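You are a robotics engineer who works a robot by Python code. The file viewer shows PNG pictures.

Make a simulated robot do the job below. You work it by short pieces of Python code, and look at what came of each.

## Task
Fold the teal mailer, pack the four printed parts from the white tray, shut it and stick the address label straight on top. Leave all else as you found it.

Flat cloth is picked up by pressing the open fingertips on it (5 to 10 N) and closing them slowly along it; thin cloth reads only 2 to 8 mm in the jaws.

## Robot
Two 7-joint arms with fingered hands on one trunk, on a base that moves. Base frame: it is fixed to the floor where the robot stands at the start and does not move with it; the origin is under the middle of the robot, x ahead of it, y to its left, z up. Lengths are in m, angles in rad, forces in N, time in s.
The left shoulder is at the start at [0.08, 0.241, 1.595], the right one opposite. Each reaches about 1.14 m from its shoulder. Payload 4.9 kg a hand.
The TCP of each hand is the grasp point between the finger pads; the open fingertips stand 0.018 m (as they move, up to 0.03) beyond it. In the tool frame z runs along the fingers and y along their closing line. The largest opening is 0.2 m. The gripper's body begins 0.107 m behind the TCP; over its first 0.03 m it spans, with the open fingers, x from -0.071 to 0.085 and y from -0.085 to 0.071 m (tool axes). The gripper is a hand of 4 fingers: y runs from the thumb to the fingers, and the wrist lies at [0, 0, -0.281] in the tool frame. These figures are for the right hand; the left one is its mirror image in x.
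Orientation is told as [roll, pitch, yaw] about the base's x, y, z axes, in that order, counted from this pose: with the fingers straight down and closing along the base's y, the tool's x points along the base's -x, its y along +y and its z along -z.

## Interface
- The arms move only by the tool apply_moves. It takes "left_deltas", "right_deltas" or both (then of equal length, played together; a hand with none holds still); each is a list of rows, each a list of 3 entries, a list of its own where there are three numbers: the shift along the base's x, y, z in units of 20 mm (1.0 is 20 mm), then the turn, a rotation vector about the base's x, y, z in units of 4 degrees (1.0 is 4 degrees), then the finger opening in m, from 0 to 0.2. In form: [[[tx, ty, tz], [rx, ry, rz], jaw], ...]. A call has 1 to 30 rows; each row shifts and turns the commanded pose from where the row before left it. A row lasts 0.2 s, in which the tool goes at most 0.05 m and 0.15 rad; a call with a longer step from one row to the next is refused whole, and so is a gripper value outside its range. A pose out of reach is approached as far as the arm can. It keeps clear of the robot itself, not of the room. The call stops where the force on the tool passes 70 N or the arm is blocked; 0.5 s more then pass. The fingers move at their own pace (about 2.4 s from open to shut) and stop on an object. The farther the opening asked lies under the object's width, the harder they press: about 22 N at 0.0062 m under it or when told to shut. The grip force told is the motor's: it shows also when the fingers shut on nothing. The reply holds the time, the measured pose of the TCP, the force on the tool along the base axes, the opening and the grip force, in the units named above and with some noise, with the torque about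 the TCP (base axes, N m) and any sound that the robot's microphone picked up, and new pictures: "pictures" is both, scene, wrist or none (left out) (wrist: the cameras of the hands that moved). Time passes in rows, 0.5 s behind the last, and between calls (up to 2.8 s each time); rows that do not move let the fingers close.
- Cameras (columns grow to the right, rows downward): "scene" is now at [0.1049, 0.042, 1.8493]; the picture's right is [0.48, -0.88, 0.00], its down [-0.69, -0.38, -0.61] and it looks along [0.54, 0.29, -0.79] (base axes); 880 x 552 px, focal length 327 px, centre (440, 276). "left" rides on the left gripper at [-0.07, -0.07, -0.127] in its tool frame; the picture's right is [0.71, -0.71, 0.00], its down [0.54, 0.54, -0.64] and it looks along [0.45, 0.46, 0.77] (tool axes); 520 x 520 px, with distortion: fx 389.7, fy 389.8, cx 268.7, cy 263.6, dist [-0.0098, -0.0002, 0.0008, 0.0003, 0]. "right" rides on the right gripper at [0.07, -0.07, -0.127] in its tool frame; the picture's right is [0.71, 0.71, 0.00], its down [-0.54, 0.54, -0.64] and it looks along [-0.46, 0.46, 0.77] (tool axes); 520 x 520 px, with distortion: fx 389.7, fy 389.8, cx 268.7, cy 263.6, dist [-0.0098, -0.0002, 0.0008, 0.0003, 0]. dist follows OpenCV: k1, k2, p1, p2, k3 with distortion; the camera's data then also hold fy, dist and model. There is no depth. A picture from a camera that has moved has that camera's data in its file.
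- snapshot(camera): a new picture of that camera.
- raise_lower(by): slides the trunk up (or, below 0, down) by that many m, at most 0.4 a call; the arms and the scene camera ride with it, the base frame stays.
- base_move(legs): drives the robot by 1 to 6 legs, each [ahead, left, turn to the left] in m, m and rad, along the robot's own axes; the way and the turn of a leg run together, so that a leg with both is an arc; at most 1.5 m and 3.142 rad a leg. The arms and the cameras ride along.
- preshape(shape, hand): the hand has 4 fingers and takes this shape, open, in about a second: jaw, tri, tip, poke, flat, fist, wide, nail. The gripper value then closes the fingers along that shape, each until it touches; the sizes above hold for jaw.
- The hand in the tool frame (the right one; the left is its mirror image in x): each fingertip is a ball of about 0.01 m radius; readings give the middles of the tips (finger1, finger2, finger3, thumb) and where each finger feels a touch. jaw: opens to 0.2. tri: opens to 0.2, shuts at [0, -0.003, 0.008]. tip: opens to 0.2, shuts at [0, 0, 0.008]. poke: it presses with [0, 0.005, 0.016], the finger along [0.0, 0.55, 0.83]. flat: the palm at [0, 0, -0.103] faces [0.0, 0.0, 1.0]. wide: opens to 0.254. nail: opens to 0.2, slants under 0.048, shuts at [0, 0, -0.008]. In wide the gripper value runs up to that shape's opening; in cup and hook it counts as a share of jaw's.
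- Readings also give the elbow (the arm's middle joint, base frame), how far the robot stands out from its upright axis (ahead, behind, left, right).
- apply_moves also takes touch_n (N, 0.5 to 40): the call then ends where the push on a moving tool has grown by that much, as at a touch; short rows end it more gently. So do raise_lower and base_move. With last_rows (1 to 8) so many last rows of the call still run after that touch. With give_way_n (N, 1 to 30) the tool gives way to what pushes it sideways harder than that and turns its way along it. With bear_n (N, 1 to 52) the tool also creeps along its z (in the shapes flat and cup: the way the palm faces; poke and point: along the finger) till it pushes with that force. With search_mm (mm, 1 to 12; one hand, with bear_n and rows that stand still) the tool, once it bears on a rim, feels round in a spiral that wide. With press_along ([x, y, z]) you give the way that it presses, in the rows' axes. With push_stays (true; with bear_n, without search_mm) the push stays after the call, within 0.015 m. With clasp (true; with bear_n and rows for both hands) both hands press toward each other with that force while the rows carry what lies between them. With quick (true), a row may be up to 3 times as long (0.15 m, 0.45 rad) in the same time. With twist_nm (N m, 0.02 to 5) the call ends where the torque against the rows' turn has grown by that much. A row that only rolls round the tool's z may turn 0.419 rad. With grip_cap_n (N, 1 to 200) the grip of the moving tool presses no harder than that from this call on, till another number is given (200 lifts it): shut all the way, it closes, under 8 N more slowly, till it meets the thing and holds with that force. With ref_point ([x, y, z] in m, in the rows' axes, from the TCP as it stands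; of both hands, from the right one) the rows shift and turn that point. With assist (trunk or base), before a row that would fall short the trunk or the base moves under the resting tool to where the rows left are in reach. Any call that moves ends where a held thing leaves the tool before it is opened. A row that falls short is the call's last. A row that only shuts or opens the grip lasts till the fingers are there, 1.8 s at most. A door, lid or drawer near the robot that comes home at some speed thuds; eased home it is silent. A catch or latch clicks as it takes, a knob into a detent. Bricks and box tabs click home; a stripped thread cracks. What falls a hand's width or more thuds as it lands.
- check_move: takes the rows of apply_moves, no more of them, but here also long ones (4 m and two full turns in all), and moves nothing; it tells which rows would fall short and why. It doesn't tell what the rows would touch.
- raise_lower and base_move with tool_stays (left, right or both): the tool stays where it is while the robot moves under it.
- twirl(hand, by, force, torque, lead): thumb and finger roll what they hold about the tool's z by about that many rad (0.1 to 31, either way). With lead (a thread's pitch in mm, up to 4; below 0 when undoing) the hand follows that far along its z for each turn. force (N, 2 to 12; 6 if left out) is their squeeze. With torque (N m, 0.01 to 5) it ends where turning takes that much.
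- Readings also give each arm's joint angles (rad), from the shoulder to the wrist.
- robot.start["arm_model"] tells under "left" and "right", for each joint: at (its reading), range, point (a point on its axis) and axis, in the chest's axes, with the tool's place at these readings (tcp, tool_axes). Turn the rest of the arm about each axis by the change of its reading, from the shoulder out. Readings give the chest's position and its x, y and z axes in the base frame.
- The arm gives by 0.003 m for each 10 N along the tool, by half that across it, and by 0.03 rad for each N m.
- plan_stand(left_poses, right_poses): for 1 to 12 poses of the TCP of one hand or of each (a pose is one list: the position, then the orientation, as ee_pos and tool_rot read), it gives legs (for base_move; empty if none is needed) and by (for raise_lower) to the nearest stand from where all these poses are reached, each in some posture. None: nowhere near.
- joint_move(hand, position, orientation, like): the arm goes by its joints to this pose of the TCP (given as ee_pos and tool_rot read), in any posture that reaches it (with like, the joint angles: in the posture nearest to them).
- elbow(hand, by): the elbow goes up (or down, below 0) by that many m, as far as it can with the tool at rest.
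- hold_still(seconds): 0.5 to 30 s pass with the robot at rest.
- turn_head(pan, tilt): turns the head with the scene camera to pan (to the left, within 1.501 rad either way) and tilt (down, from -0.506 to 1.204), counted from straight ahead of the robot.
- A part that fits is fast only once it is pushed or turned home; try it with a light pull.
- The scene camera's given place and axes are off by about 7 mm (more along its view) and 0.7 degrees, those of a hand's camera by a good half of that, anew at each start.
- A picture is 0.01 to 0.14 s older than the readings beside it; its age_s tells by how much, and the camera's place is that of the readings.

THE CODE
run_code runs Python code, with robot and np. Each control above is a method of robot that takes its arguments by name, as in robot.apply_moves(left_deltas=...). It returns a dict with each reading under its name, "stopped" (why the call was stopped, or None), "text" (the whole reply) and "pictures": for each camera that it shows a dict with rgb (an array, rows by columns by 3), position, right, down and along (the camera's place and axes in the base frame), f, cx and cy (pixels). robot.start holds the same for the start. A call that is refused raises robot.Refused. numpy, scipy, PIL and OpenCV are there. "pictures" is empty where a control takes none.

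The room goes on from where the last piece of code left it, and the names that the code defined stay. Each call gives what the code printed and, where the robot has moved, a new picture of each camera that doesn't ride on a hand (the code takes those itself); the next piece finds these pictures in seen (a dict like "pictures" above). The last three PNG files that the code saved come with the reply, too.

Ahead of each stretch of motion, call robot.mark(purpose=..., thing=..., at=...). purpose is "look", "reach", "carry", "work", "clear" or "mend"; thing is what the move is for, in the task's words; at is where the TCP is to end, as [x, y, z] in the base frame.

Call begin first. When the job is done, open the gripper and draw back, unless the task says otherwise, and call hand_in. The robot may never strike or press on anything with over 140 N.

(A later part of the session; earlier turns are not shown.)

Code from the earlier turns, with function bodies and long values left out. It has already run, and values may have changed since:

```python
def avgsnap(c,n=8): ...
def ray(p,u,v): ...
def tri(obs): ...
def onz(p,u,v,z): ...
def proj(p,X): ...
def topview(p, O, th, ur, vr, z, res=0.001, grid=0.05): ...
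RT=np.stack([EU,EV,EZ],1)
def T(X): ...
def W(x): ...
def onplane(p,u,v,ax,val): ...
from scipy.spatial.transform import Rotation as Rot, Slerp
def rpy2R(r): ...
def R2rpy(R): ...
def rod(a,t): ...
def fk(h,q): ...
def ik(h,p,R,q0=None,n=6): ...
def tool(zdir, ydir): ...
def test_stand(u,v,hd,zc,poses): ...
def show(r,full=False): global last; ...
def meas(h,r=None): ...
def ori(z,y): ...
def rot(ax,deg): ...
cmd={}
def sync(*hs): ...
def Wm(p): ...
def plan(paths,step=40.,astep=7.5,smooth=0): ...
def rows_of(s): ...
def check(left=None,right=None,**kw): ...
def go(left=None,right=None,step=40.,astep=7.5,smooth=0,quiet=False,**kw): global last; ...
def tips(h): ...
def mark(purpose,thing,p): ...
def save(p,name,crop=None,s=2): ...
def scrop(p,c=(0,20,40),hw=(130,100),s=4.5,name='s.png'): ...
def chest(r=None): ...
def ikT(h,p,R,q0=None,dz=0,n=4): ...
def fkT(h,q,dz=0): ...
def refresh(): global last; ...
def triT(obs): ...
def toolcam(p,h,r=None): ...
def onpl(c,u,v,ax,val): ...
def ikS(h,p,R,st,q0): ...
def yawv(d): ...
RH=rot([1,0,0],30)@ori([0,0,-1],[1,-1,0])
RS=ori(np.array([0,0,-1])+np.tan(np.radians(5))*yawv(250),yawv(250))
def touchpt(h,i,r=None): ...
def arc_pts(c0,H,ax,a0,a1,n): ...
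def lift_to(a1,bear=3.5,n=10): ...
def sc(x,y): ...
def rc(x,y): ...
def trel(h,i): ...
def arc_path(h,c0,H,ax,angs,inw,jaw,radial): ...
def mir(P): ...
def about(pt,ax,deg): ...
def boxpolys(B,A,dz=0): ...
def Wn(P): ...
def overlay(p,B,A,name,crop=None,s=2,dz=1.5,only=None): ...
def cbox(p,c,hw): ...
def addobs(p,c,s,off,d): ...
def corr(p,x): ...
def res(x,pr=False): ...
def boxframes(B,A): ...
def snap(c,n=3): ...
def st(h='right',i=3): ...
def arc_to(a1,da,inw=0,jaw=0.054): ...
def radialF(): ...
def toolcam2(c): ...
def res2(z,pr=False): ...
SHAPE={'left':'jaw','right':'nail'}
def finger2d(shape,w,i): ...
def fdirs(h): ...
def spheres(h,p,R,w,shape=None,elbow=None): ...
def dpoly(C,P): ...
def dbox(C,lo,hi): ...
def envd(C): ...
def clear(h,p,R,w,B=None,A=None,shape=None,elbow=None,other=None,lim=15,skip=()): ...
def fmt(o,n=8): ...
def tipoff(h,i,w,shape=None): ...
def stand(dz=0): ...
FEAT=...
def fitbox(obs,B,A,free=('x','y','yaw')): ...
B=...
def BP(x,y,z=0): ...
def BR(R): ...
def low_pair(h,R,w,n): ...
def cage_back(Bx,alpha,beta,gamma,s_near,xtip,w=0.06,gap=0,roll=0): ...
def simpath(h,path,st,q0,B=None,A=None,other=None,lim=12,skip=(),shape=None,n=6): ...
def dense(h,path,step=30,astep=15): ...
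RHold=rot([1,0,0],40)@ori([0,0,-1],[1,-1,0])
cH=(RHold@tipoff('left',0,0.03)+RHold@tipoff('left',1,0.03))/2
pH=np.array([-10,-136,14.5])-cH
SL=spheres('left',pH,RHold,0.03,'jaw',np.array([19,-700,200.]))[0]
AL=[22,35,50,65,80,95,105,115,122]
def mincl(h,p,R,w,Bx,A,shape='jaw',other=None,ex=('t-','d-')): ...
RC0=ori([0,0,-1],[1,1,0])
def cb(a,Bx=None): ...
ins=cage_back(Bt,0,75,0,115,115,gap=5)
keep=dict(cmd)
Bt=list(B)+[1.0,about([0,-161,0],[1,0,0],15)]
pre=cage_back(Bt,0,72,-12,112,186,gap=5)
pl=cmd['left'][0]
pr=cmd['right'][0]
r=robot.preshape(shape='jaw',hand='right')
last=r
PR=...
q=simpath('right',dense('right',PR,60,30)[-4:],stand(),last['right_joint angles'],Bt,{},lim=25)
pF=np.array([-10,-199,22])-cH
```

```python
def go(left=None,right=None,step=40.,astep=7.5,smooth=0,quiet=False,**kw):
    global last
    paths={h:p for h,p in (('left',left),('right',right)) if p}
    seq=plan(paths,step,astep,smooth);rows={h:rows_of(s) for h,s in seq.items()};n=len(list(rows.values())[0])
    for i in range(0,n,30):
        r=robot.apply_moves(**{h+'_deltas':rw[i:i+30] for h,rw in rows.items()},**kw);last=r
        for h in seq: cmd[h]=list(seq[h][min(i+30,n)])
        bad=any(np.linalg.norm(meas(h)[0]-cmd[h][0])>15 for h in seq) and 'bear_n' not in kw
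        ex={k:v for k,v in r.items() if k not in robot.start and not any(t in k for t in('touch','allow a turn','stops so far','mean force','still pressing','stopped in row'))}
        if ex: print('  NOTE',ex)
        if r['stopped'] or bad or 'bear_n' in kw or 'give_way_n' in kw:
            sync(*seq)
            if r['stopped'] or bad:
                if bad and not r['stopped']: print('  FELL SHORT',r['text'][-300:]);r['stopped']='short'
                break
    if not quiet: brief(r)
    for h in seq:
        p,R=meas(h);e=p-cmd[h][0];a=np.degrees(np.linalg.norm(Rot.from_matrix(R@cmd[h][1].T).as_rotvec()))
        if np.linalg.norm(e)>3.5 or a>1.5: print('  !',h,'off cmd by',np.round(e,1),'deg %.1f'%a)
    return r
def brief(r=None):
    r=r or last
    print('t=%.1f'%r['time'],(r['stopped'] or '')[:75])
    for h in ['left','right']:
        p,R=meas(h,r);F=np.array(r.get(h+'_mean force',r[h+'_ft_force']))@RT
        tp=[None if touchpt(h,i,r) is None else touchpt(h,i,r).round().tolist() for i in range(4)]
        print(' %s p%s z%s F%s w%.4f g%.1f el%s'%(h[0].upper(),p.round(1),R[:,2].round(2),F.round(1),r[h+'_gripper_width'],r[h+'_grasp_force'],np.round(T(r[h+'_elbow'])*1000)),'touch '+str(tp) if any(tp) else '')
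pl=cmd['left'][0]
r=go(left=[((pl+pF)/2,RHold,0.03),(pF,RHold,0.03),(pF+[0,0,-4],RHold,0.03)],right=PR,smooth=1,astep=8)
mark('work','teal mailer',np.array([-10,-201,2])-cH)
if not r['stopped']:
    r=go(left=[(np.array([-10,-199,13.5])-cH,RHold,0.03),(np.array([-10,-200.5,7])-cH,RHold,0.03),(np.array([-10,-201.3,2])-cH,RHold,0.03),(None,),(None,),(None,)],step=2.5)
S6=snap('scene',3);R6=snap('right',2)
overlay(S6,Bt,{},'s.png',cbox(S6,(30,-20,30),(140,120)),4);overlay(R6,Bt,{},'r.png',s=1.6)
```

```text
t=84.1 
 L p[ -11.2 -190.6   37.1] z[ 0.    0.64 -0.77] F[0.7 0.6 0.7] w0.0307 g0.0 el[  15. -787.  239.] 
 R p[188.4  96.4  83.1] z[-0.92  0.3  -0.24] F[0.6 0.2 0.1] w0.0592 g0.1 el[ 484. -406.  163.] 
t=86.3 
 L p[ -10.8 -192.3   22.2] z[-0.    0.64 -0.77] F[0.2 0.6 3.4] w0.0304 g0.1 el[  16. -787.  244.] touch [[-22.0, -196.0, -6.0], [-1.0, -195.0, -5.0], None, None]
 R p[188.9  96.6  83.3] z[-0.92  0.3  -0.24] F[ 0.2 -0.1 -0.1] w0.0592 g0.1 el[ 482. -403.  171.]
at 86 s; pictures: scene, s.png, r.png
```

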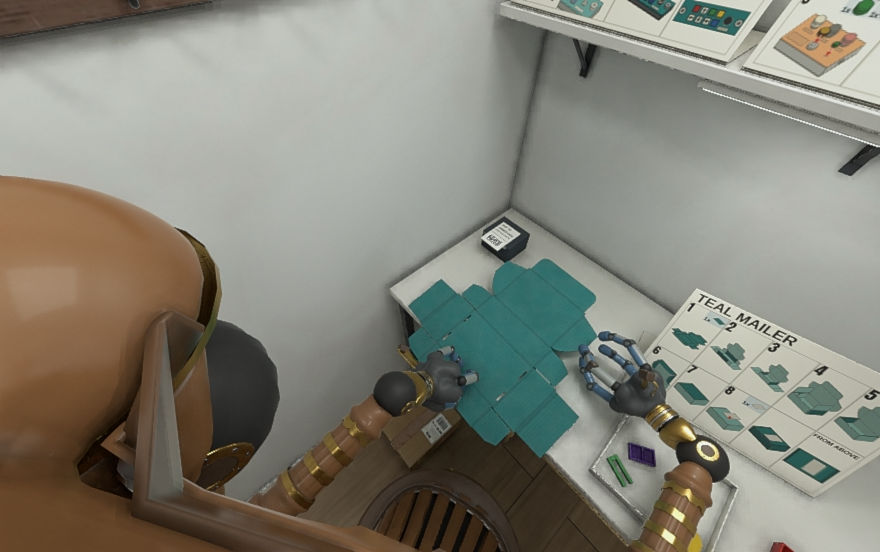

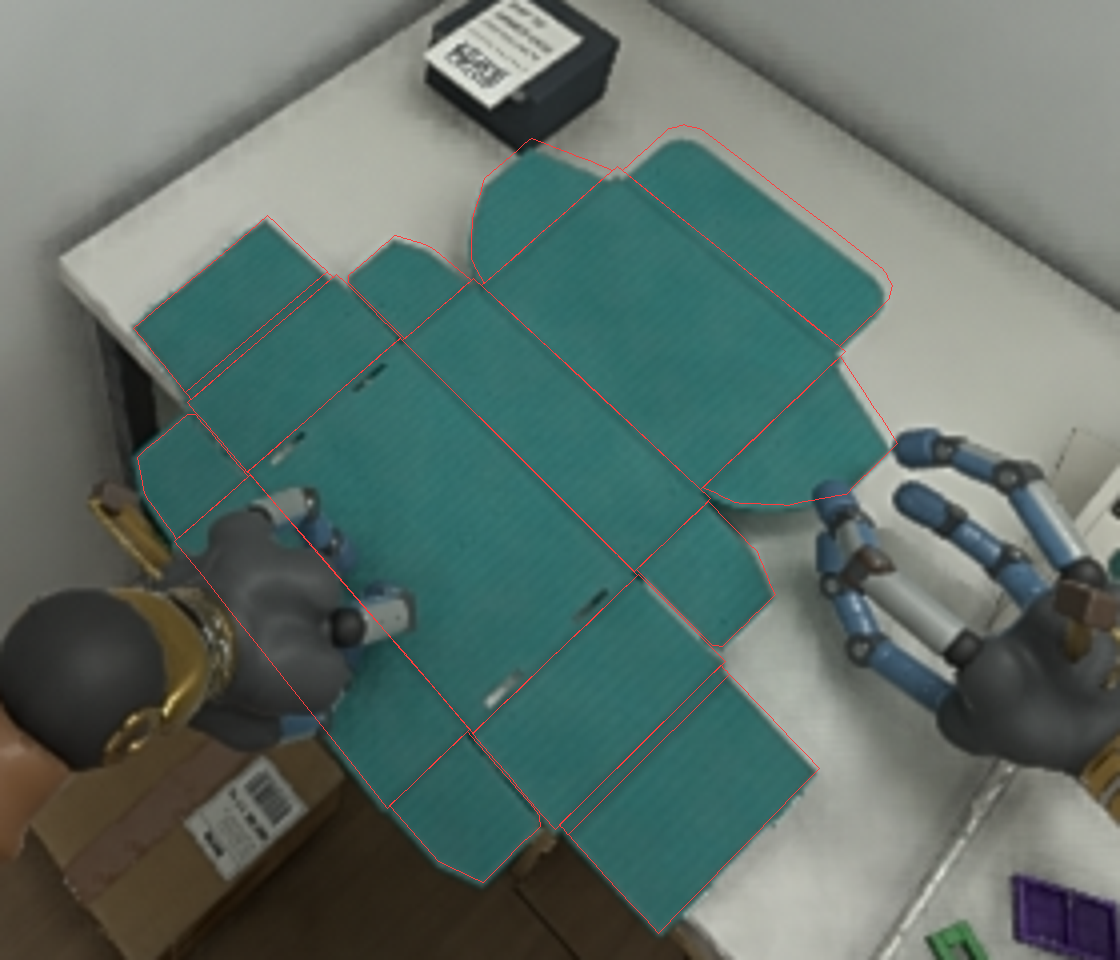

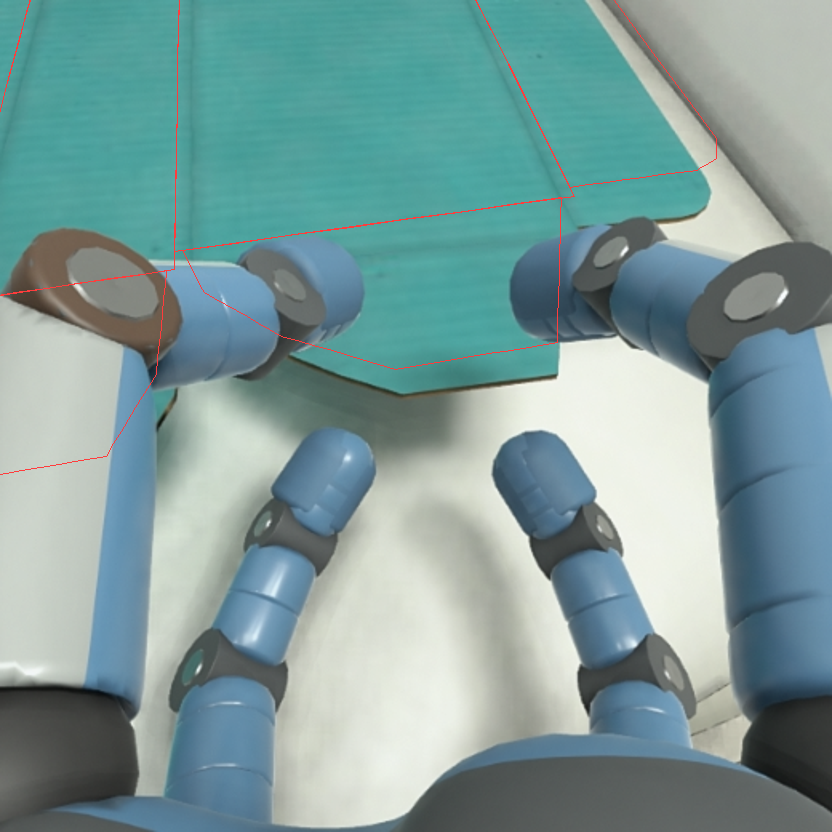

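```python
FEAT.update(dR2=('dustR',167.5,210),dL2=('dustL',-167.5,210))
o6=cbox(S6,(30,-20,30),(140,120))
print(triT([(S6,o6[0]+891/4,o6[1]+447/4),(R6,557/1.6,376/1.6)]),triT([(S6,o6[0]+840/4,o6[1]+362/4),(R6,579/1.6,228/1.6)]))
Bt2,A2=fitbox([(S6,o6,4,dict(dR=(891,447),dL=(526,149),iLb=(266,220),iLf=(133,325),iRb=(816,770),iRf=(660,936),lR=(840,362),lL=(612,178))),(R6,(0,0),1.6,dict(dR=(557,376),dR2=(403,394),lR=(579,228)))],Bt,{},free=('x','y','yaw','back','lid'))
print(tips('right').round())
P=boxpolys(Bt2,A2);print(P['dustR'].round(),P['beR'].round())
```

```text
(array([165.7, 152. ,  63.8]), [0.0004, 0.0004]) (array([106.6, 175.9,  77.1]), [0.0031, 0.0031])
fit {'x': -7.9, 'y': -97.8, 'yaw': -2.2, 'back': -6.7, 'lid': 4.5} res px [1.6 2.  1.4 1.4 2.2 1.2 1.7 2.1 2.9 0.2 2.9]
[[179. 121. 115.]
 [196. 130.  62.]
 [184.  77.  48.]
 [166.  68. 101.]]
[[102.  40.  46.]
 [123.  47.  48.]
 [147.  68.  53.]
 [168.  99.  59.]
 [169. 147.  70.]
 [107. 171.  76.]] [[107. -31.  36.]
 [171. -33.  35.]
 [175. -30.  36.]
 [177.  18.  42.]
 [152.  31.  45.]
 [110.  35.  45.]]
at 86 s; pictures: none, as the robot has not moved
```

```python
B=[-8,-98.5,-2.2]
Bt=B+[1.0,about([0,-161,0],[1,0,0],18.5)]
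ins=cage_back(Bt,-5,74,-3,112,115,gap=6)
print(ins[0],fmt(clear('right',ins[0],ins[1],0.06,Bt,{'back':-5},lim=20)))
pl=cmd['left'][0]
r=go(left=[(pl+[0,0,-3],RHold,0.03),(None,)],step=1.5,quiet=True)
mark('reach','lid of the teal mailer',ins[0])
r=go(right=[(ins[0],ins[1],0.06)],step=14)
R6=snap('right',2);overlay(R6,Bt,{'back':-5},'r.png',s=1.6)
```

```text
[116.8166  97.5307  86.1997] f3t-dustR:6 f2t-dustR:6 f3t-lid:9 f2d-dustR:10 f3d-dustR:10 f2t-lid:11 f2m-dustR:13 f3m-dustR:13
t=89.2 
 L p[ -11.  -193.2   18.4] z[-0.    0.64 -0.77] F[-1.  -1.9  2.2] w0.0298 g0.1 el[  20. -790.  242.] touch [[-23.0, -197.0, -10.0], [1.0, -196.0, -10.0], None, None]
 R p[118.7  98.1  86.8] z[-0.96  0.15 -0.25] F[-0.6  0.8 -0.1] w0.0592 g0.1 el[ 468. -351.  169.]
at 89 s; pictures: scene, r.png
```

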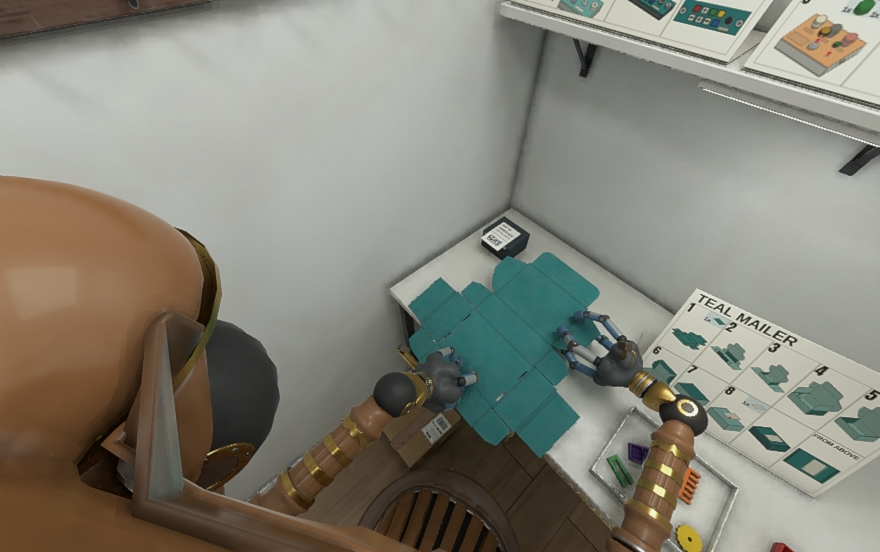

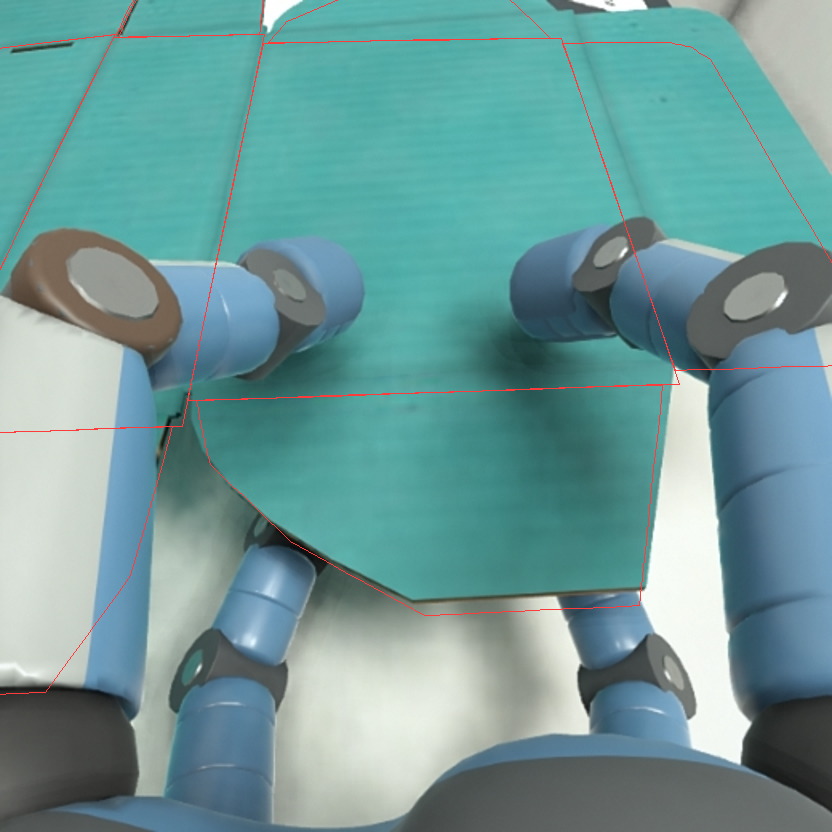

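```python
mark('reach','floor of the teal mailer',pH)
c25=cb(26)
pr,Rr=cmd['right'][:2]
r=go(left=[(np.array([-10,-197,14])-cH,RHold,0.03),(np.array([-5,-165,26])-cH,RHold,0.03),(np.array([0,-134,28])-cH,RHold,0.03),(np.array([0,-134,15])-cH,RHold,0.03,3)],right=[(pr,Rr,0.06),(pr,Rr,0.06),(c25[0],c25[1],0.06),(None,)],step=15,quiet=True)
r=go(left=[(None,)]*5,bear_n=22,press_along=[0,0,-1],push_stays=True)
print(r['right_moment'],np.array(r['right_mean force'])@RT if 'right_mean force' in r else None)
R6=snap('right',2);overlay(R6,B,{'back':26},'r.png',s=1.6)
```

```text
! left off cmd by [0.6 0.1 3.7] deg 0.3
t=93.8 
 L p[  -0.3 -126.    29.4] z[-0.    0.64 -0.77] F[ 0.1 -2.6 15.3] w0.0306 g0.1 el[  19. -721.  206.] touch [[-19.0, -136.0, 4.0], [17.0, -135.0, 4.0], None, None]
 R p[111.1  91.5  79.5] z[-0.96 -0.03 -0.29] F[-0.1 -0.1 -2. ] w0.0593 g0.1 el[ 460. -309.  169.] touch [None, [105.0, 126.0, 73.0], [113.0, 75.0, 48.0], None]
[-0.02, 0.08, -0.02] [-0.1387 -0.0853 -2.03  ]
at 94 s; pictures: scene, r.png
```

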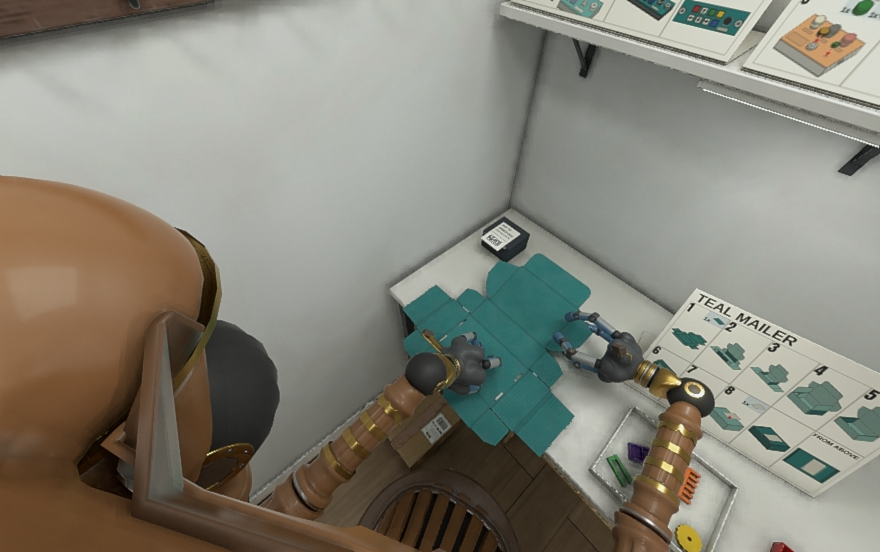

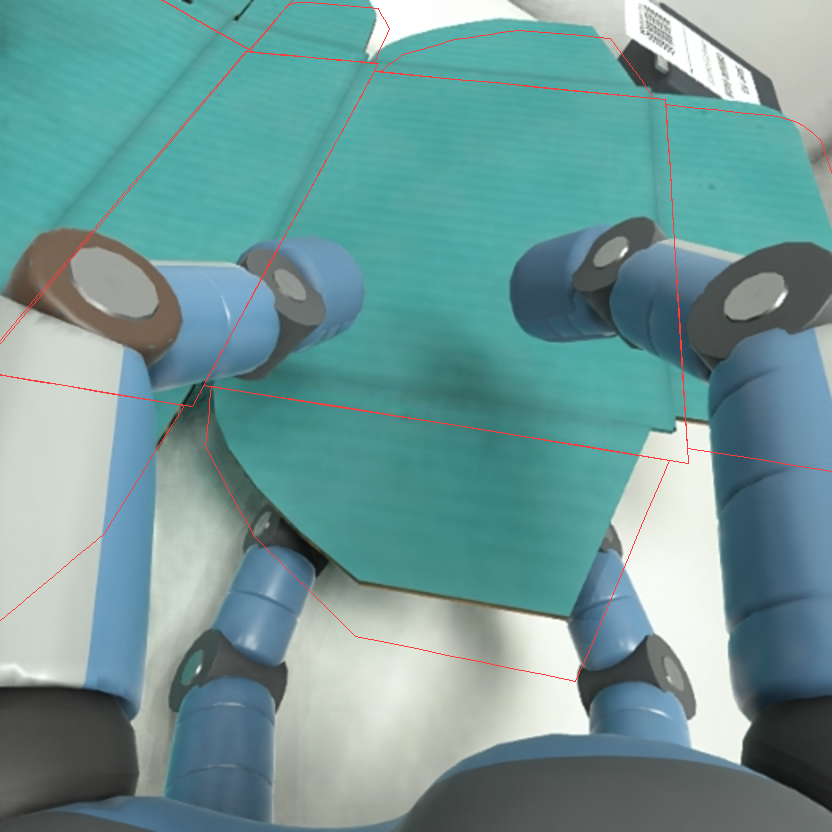

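```python
S6=snap('scene',3);o6=cbox(S6,(0,-40,30),(130,115))
B2,A2=fitbox([(R6,(0,0),1.6,dict(dR=(569,617),dR2=(358,581),lR=(676,430),nR=(212,388),nL=(378,58),dL=(595,27),bLb=(237,18)))],B,{'back':26},free=('x','y','yaw','back','lid'))
overlay(S6,B2,A2,'s.png',o6,4)
```

```text
fit {'x': -17.8, 'y': -104.2, 'yaw': -1.0, 'back': 23.0, 'lid': 3.0} res px [ 1.6  3.2  4.5 15.1  5.4  0.7 10.8]
at 94 s; pictures: s.png
```

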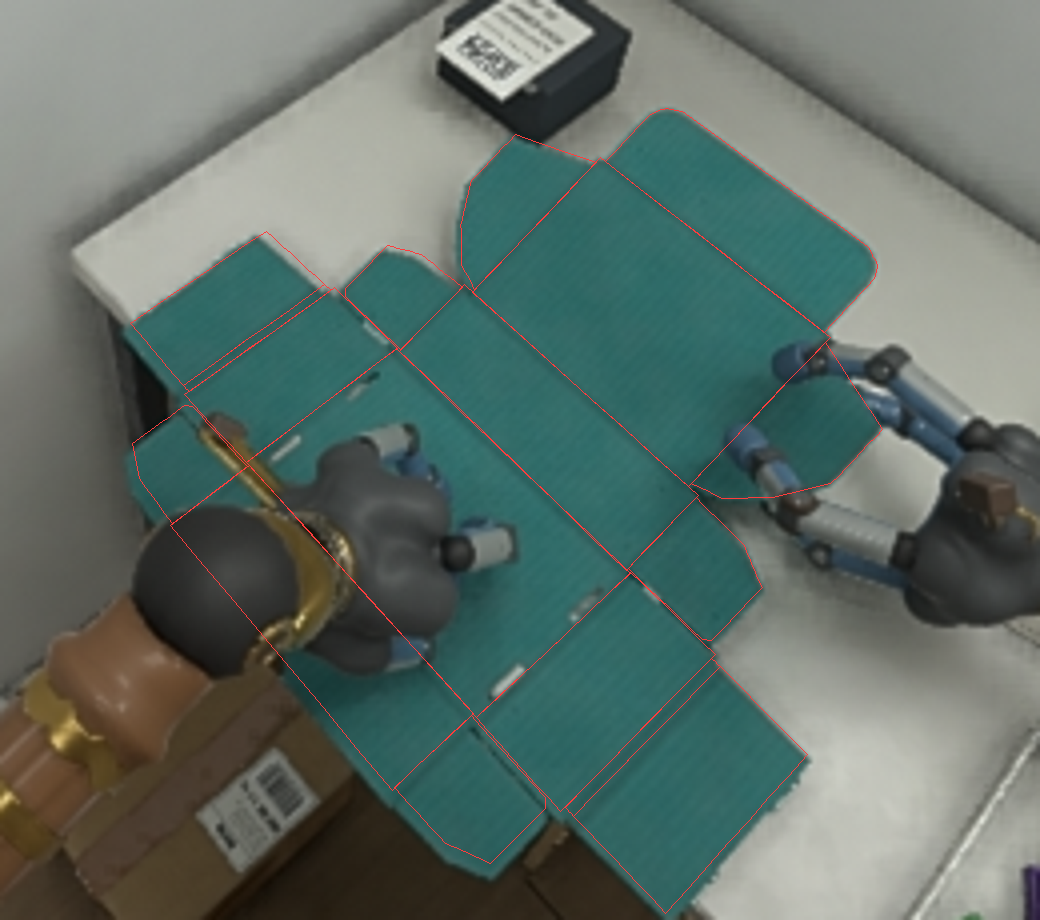

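```python
B=[-17,-107,-1.0]
def cb(a,Bx=None):
    f=lambda v:np.interp(a,[22,45,80],v);return cage_back(Bx or B,a,f([75,87,90]),f([10,15,20]),f([115,108,95]),f([115,108,100]))
pl,Rl=meas('left');print([ (a,fmt(clear('left',pl,Rl,0.03,B,{'back':a,'lid':5},lim=20,skip=('base','table','front')),3)) for a in (110,114,118)])
mark('work','back wall of the teal mailer',cb(114)[0])
r=go(right=[cb(a)+(0.06,) for a in np.linspace(30,114,15)]+[(None,)]*2,astep=8.4)
R6=snap('right',2);S6=snap('scene',3)
overlay(R6,B,{'back':114},'r.png',s=1.6);overlay(S6,B,{'back':114},'s.png',cbox(S6,(0,-80,90),(140,125)),4)
```

```text
[(110, ''), (114, 'palm-lid:13 palm-tuck:13'), (118, 'palm-tuck:-2 palm-lid:-2 f3p-lid:15')]
t=97.6 
 L p[  -1.2 -123.5   31.4] z[-0.    0.65 -0.76] F[-1.   4.4 21.9] w0.0301 g0.0 el[  18. -718.  199.] touch [[-19.0, -134.0, 4.0], [17.0, -135.0, 3.0], [54.0, -132.0, 111.0], None]
 R p[ 82.  -98.5 110.5] z[-0.94  0.16 -0.31] F[2.1 1.7 2.3] w0.0594 g0.1 el[ 529. -514.  195.] touch [[56.0, -132.0, 111.0], None, [85.0, -68.0, 92.0], None]
at 98 s; pictures: scene, r.png, s.png
```

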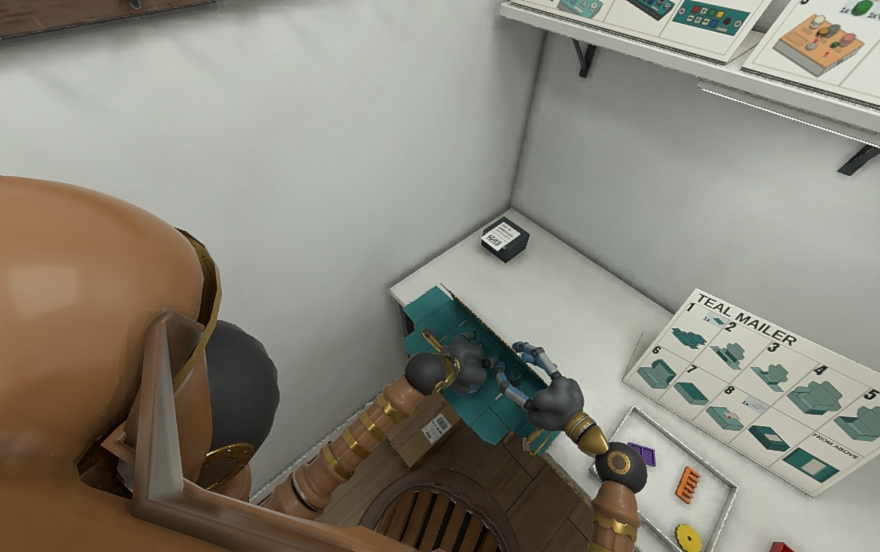

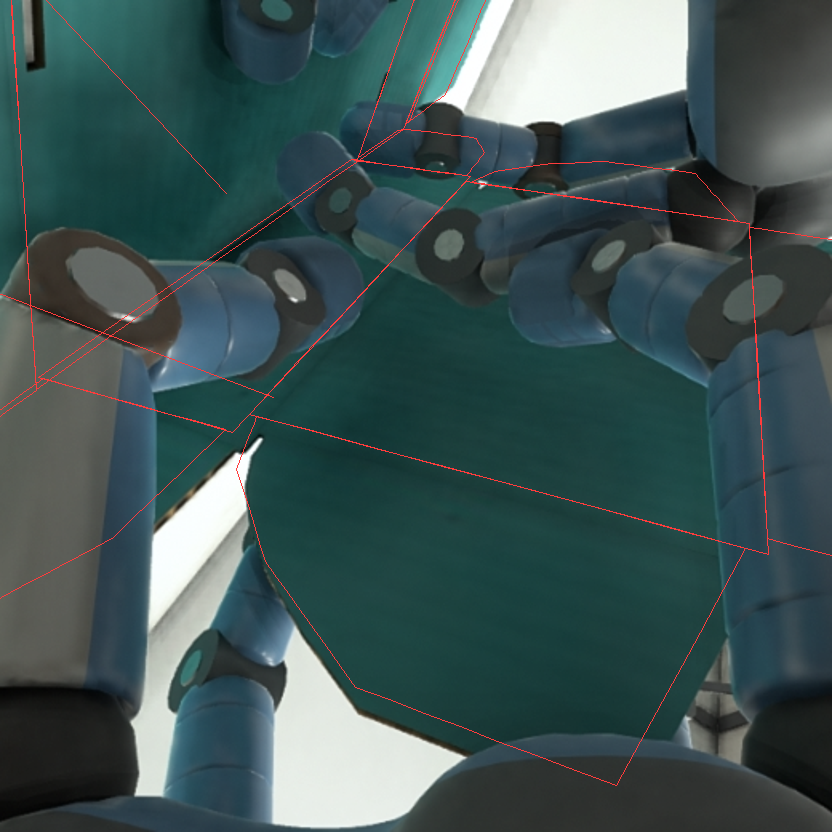

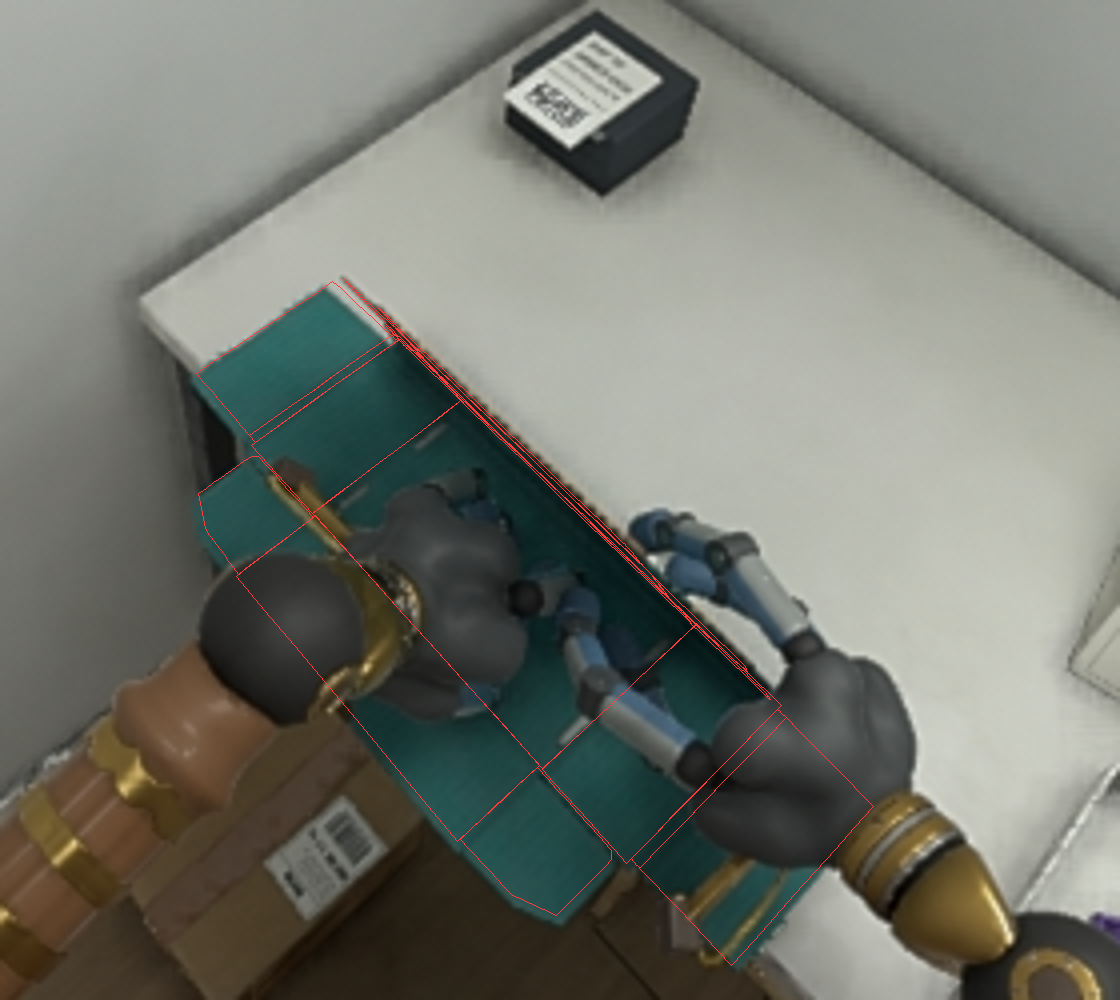

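```python
r=go(right=[cb(a)+(0.06,) for a in (107,100,93,87)]+[(None,)]*3,astep=8.4)
R6=snap('right',2);S6=snap('scene',3)
overlay(R6,B,{'back':88},'r.png',s=1.6);overlay(S6,B,{'back':88},'s.png',cbox(S6,(0,-80,90),(140,125)),4)
```

```text
t=99.9 
 L p[  -1.1 -123.5   31.3] z[-0.    0.65 -0.76] F[-0.5  3.4 22.5] w0.0301 g0.1 el[  18. -718.  199.] touch [[-20.0, -135.0, 3.0], [17.0, -134.0, 4.0], None, None]
 R p[ 83.2 -41.4 128.9] z[-0.94  0.01 -0.35] F[-0.2  1.  -0.2] w0.0591 g0.1 el[ 493. -429.  170.] touch [None, [67.0, -20.0, 152.0], [86.0, -24.0, 100.0], None]
  ! right off cmd by [1.  2.6 2.8] deg 0.6
at 100 s; pictures: scene, r.png, s.png
```

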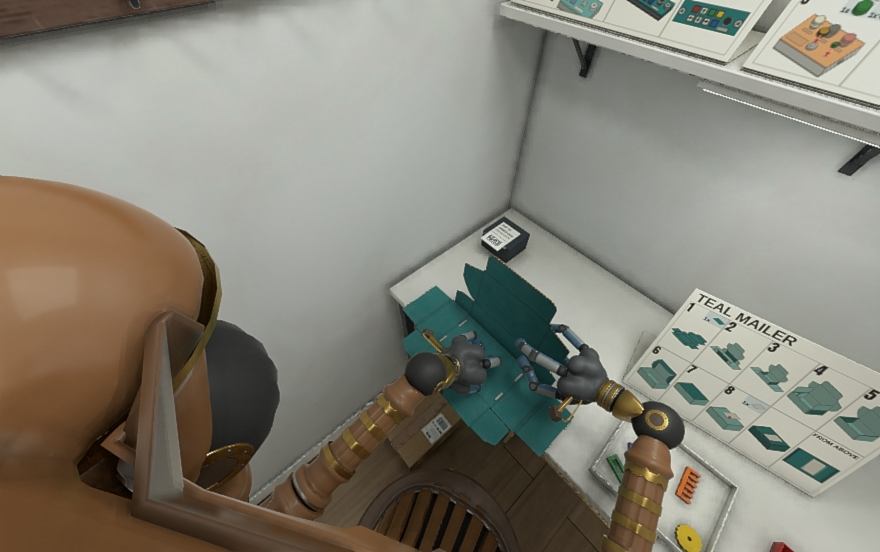

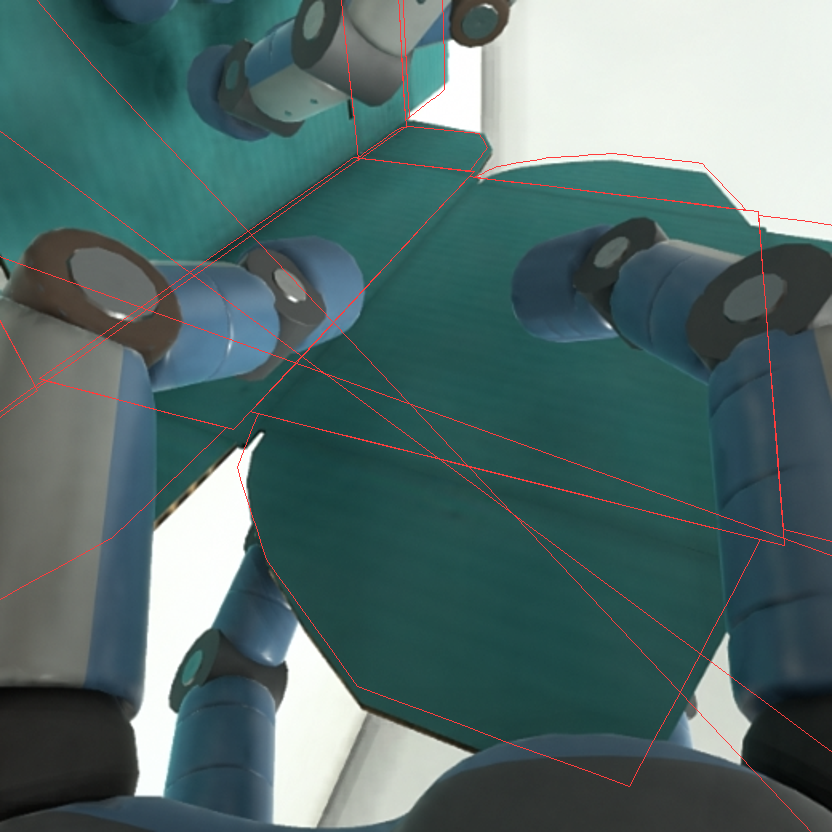

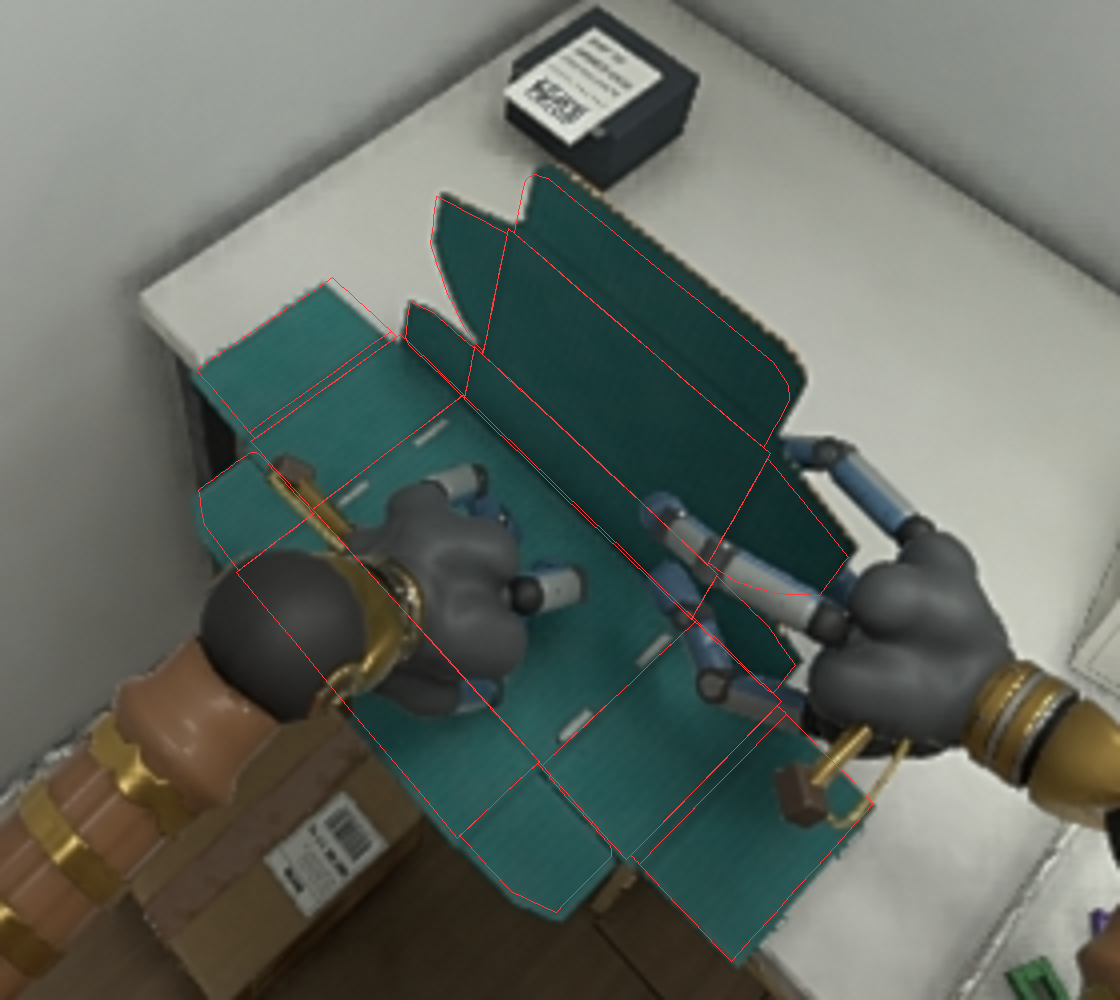

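```python
r=go(right=[cb(a)+(0.06,) for a in (81,75,69)]+[(None,)]*3,astep=8.4)
R6=snap('right',2);S6=snap('scene',3);o6=cbox(S6,(0,-80,90),(140,125))
overlay(R6,B,{'back':72},'r.png',s=1.6);overlay(S6,B,{'back':72},'s.png',o6,4)
```

```text
t=101.6 
 L p[  -0.9 -123.7   31.1] z[ 0.    0.65 -0.76] F[-0.6  2.5 22.3] w0.0303 g0.0 el[  18. -718.  199.] touch [[-20.0, -135.0, 3.0], [16.0, -135.0, 4.0], None, None]
 R p[ 86.6  -1.7 126. ] z[-0.95 -0.08 -0.3 ] F[-0.2  0.6 -0.2] w0.0591 g0.2 el[ 473. -371.  166.] touch [None, [71.0, 25.0, 141.0], None, None]
at 102 s; pictures: scene, r.png, s.png
```

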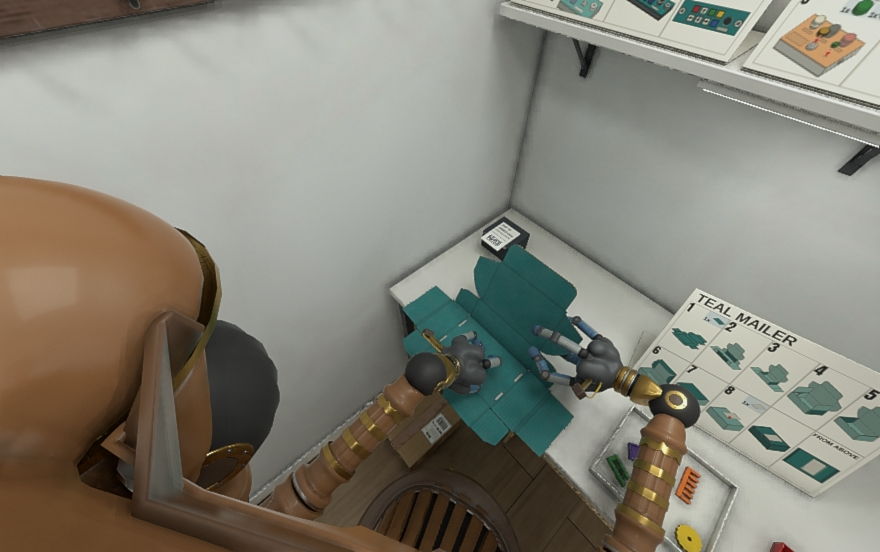

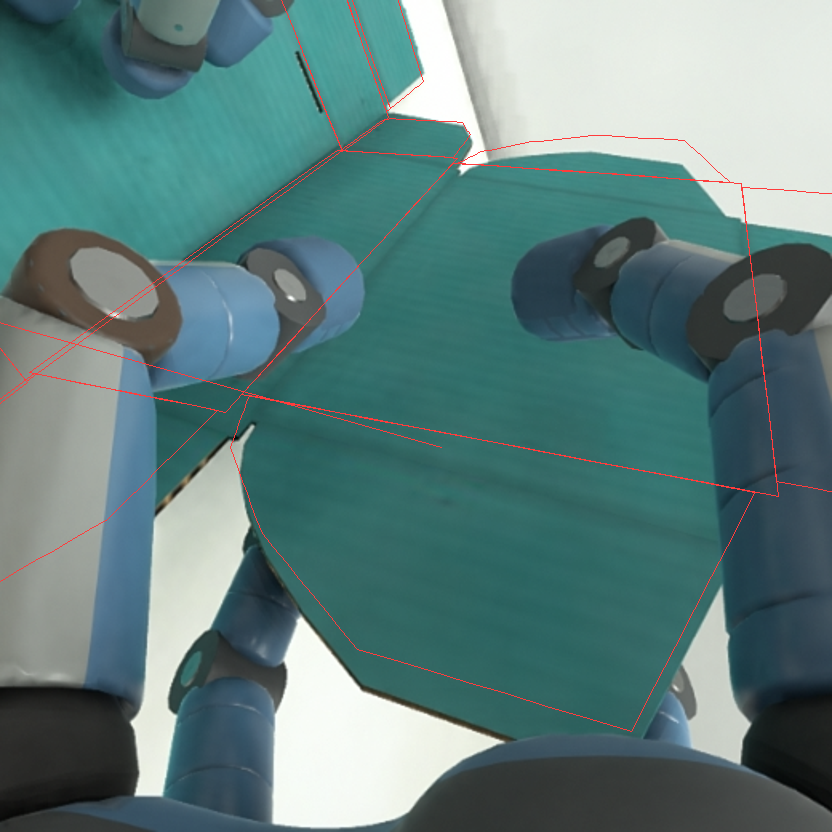

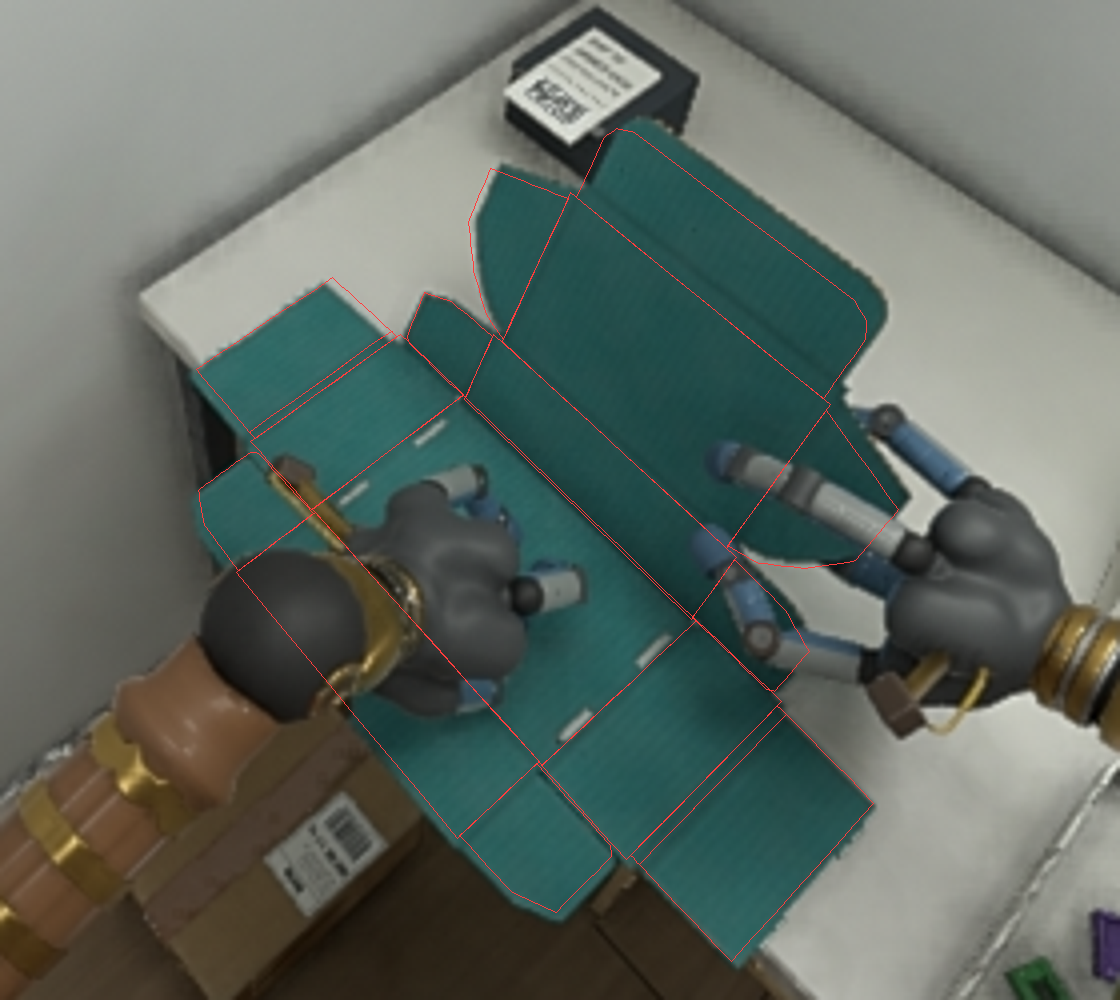

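```python
r=robot.hold_still(seconds=5);last=r;brief(r);print(np.array(r['right_mean force'])@RT,np.array(r['right_moment'])@RT)
B2,A2=fitbox([(S6,o6,4,dict(dR=(911,497),dL=(502,164),iLb=(326,287),iLf=(192,374),iRb=(875,806),iRf=(737,967),lR=(847,389),lL=(580,186),s1=(574,725),s2=(653,651),s3=(353,493),s4=(430,432),beL=(428,291),feR=(559,921)))],B,{'back':70},free=('x','y','yaw','back','lid'))
```

```text
t=106.6 
 L p[  -0.3 -124.1   32.4] z[-0.    0.65 -0.76] F[-0.3  2.4 22.5] w0.0298 g0.1 el[  19. -720.  205.] touch [[-18.0, -135.0, 4.0], [19.0, -135.0, 4.0], None, None]
 R p[ 86.4  -1.9 126. ] z[-0.95 -0.08 -0.3 ] F[ 0.   0.4 -0.2] w0.0597 g0.1 el[ 473. -371.  166.] touch [None, [71.0, 24.0, 142.0], None, None]
[ 0.0478  0.3503 -0.21  ] [-0.0124 -0.0069  0.03  ]
fit {'x': -15.5, 'y': -110.6, 'yaw': -0.2, 'back': 61.5, 'lid': 7.0} res px [0.2 0.5 1.  0.9 0.5 0.5 0.9 1.3 0.4 0.6 0.4 0.3 0.7 0.7]
at 107 s; pictures: scene
```

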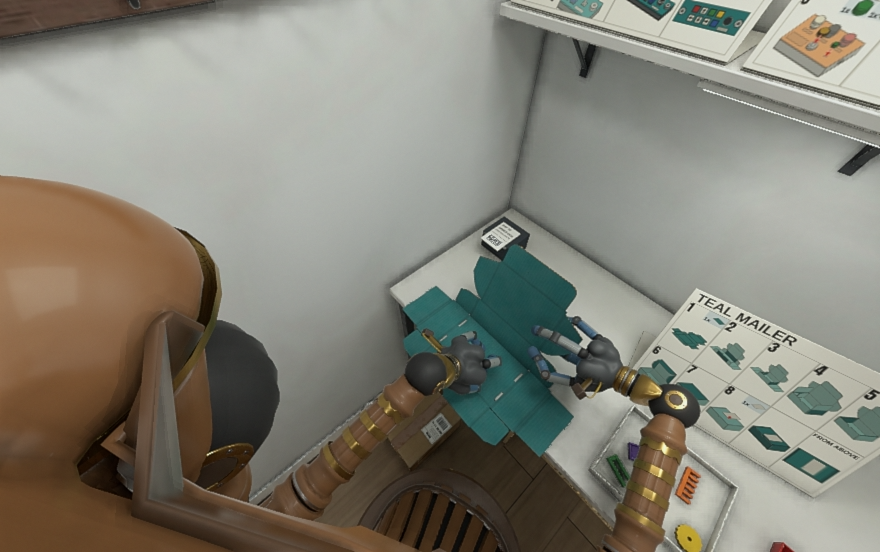

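```python
B=[-15.5,-110.0,-0.3]
def h4(alpha,rho,s=52,x=101,w=0.06,gam=20):
    p,R=cage_back(B,alpha,90,gam,s,x,w,0,roll=0)
    lp,idx=low_pair('right',rot([0,0,1],gam)@rot([0,1,0],90)@RC0,w,np.array([0,0,1.]));t3=p+R@tipoff('right',2,w)
    R2=BR(rot([1,0,0],rho)@rot([0,0,1],gam)@rot([0,1,0],90)@RC0)
    p2=t3-R2@tipoff('right',2,w)
    lid=0
    for l in np.arange(0,-90,-1.):
        F=boxframes(B,{'back':alpha,'lid':l})['lid'];t1=np.linalg.inv(F)@np.r_[p2+R2@tipoff('right',0,w),1]
        lid=l
        if t1[2]>12.5: break
    return p2,R2,lid
pH2=np.array([-50,-138,14.5])-cH
SL=spheres('left',pH2,RHold,0.03,'jaw',np.array([19,-715,200.]))[0]
q=last['right_joint angles']
for a,rho in [(68,68),(85,80),(100,88),(115,92),(125,93),(135,92),(145,88),(155,82)]:
    p,R,lid=h4(a,rho);A={'back':a,'lid':lid};e,q,el,wr=ikS('right',p,R,stand(),q)
    print(a,rho,'lid',lid,p.round(),e,'R:',fmt(clear('right',p,R,0.06,B,A,None,el,SL,10),6),'| L:',fmt(clear('left',pH2,RHold,0.03,B,A,lim=15,skip=('base','table','front')),3))
```

```text
68 68 lid 0.0 [ 84. -21.  82.] 0.0 R: f2t-lid:-0 f3t-back:-0 f3t-beR:4 f2d-lid:7 f3d-back:7 f3d-beR:7 | L: 
85 80 lid 0.0 [ 84. -42.  86.] 0.0 R: f3t-back:0 f3t-beR:4 f2t-lid:5 f3d-back:6 f3d-beR:7 palm-dustR:7 | L: 
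100 88 lid 0.0 [ 84. -60.  85.] 0.0 R: f3t-back:0 f3t-beR:4 f3d-back:6 f3d-beR:6 palm-dustR:8 | L: 
115 92 lid 0.0 [ 84. -76.  82.] 0.0 R: f1p-dustR:-1 f3t-back:-0 f3t-beR:4 f3d-back:5 f3d-beR:5 f1t-lid:6 | L: 
125 93 lid -6.0 [ 84. -86.  79.] 0.0 R: f1p-dustR:-9 f3t-back:-0 f1t-lid:1 f1d-lid:3 f1m-dustR:3 f3t-beR:3 | L: palm-tuck:-1 palm-lid:-1 f3p-lid:11
135 92 lid -20.0 [ 84. -94.  75.] 0.0 R: f1p-dustR:-7 f3t-back:-0 f1t-lid:0 f3d-back:3 f3d-beR:3 f3t-beR:3 | L: palm-tuck:-3 palm-lid:-3 f3p-lid:2
145 88 lid -37.0 [ 84. -99.  71.] 0.0 R: f1p-dustR:-5 f3t-back:0 f3m-beR:1 f3d-back:1 f1t-lid:1 f3d-beR:1 | L: f3m-lid:-3 f4m-lid:-3 f3p-lid:-2
155 82 lid -54.0 [  84. -102.   67.] 0.0 R: f1p-dustR:-4 f3m-beR:-4 f3d-beR:-2 f3d-back:-1 f3t-back:-1 f3m-back:-0 | L: f3m-lid:-9 f4m-lid:-9 f3d-lid:-7
at 107 s; pictures: none, as the robot has not moved
```

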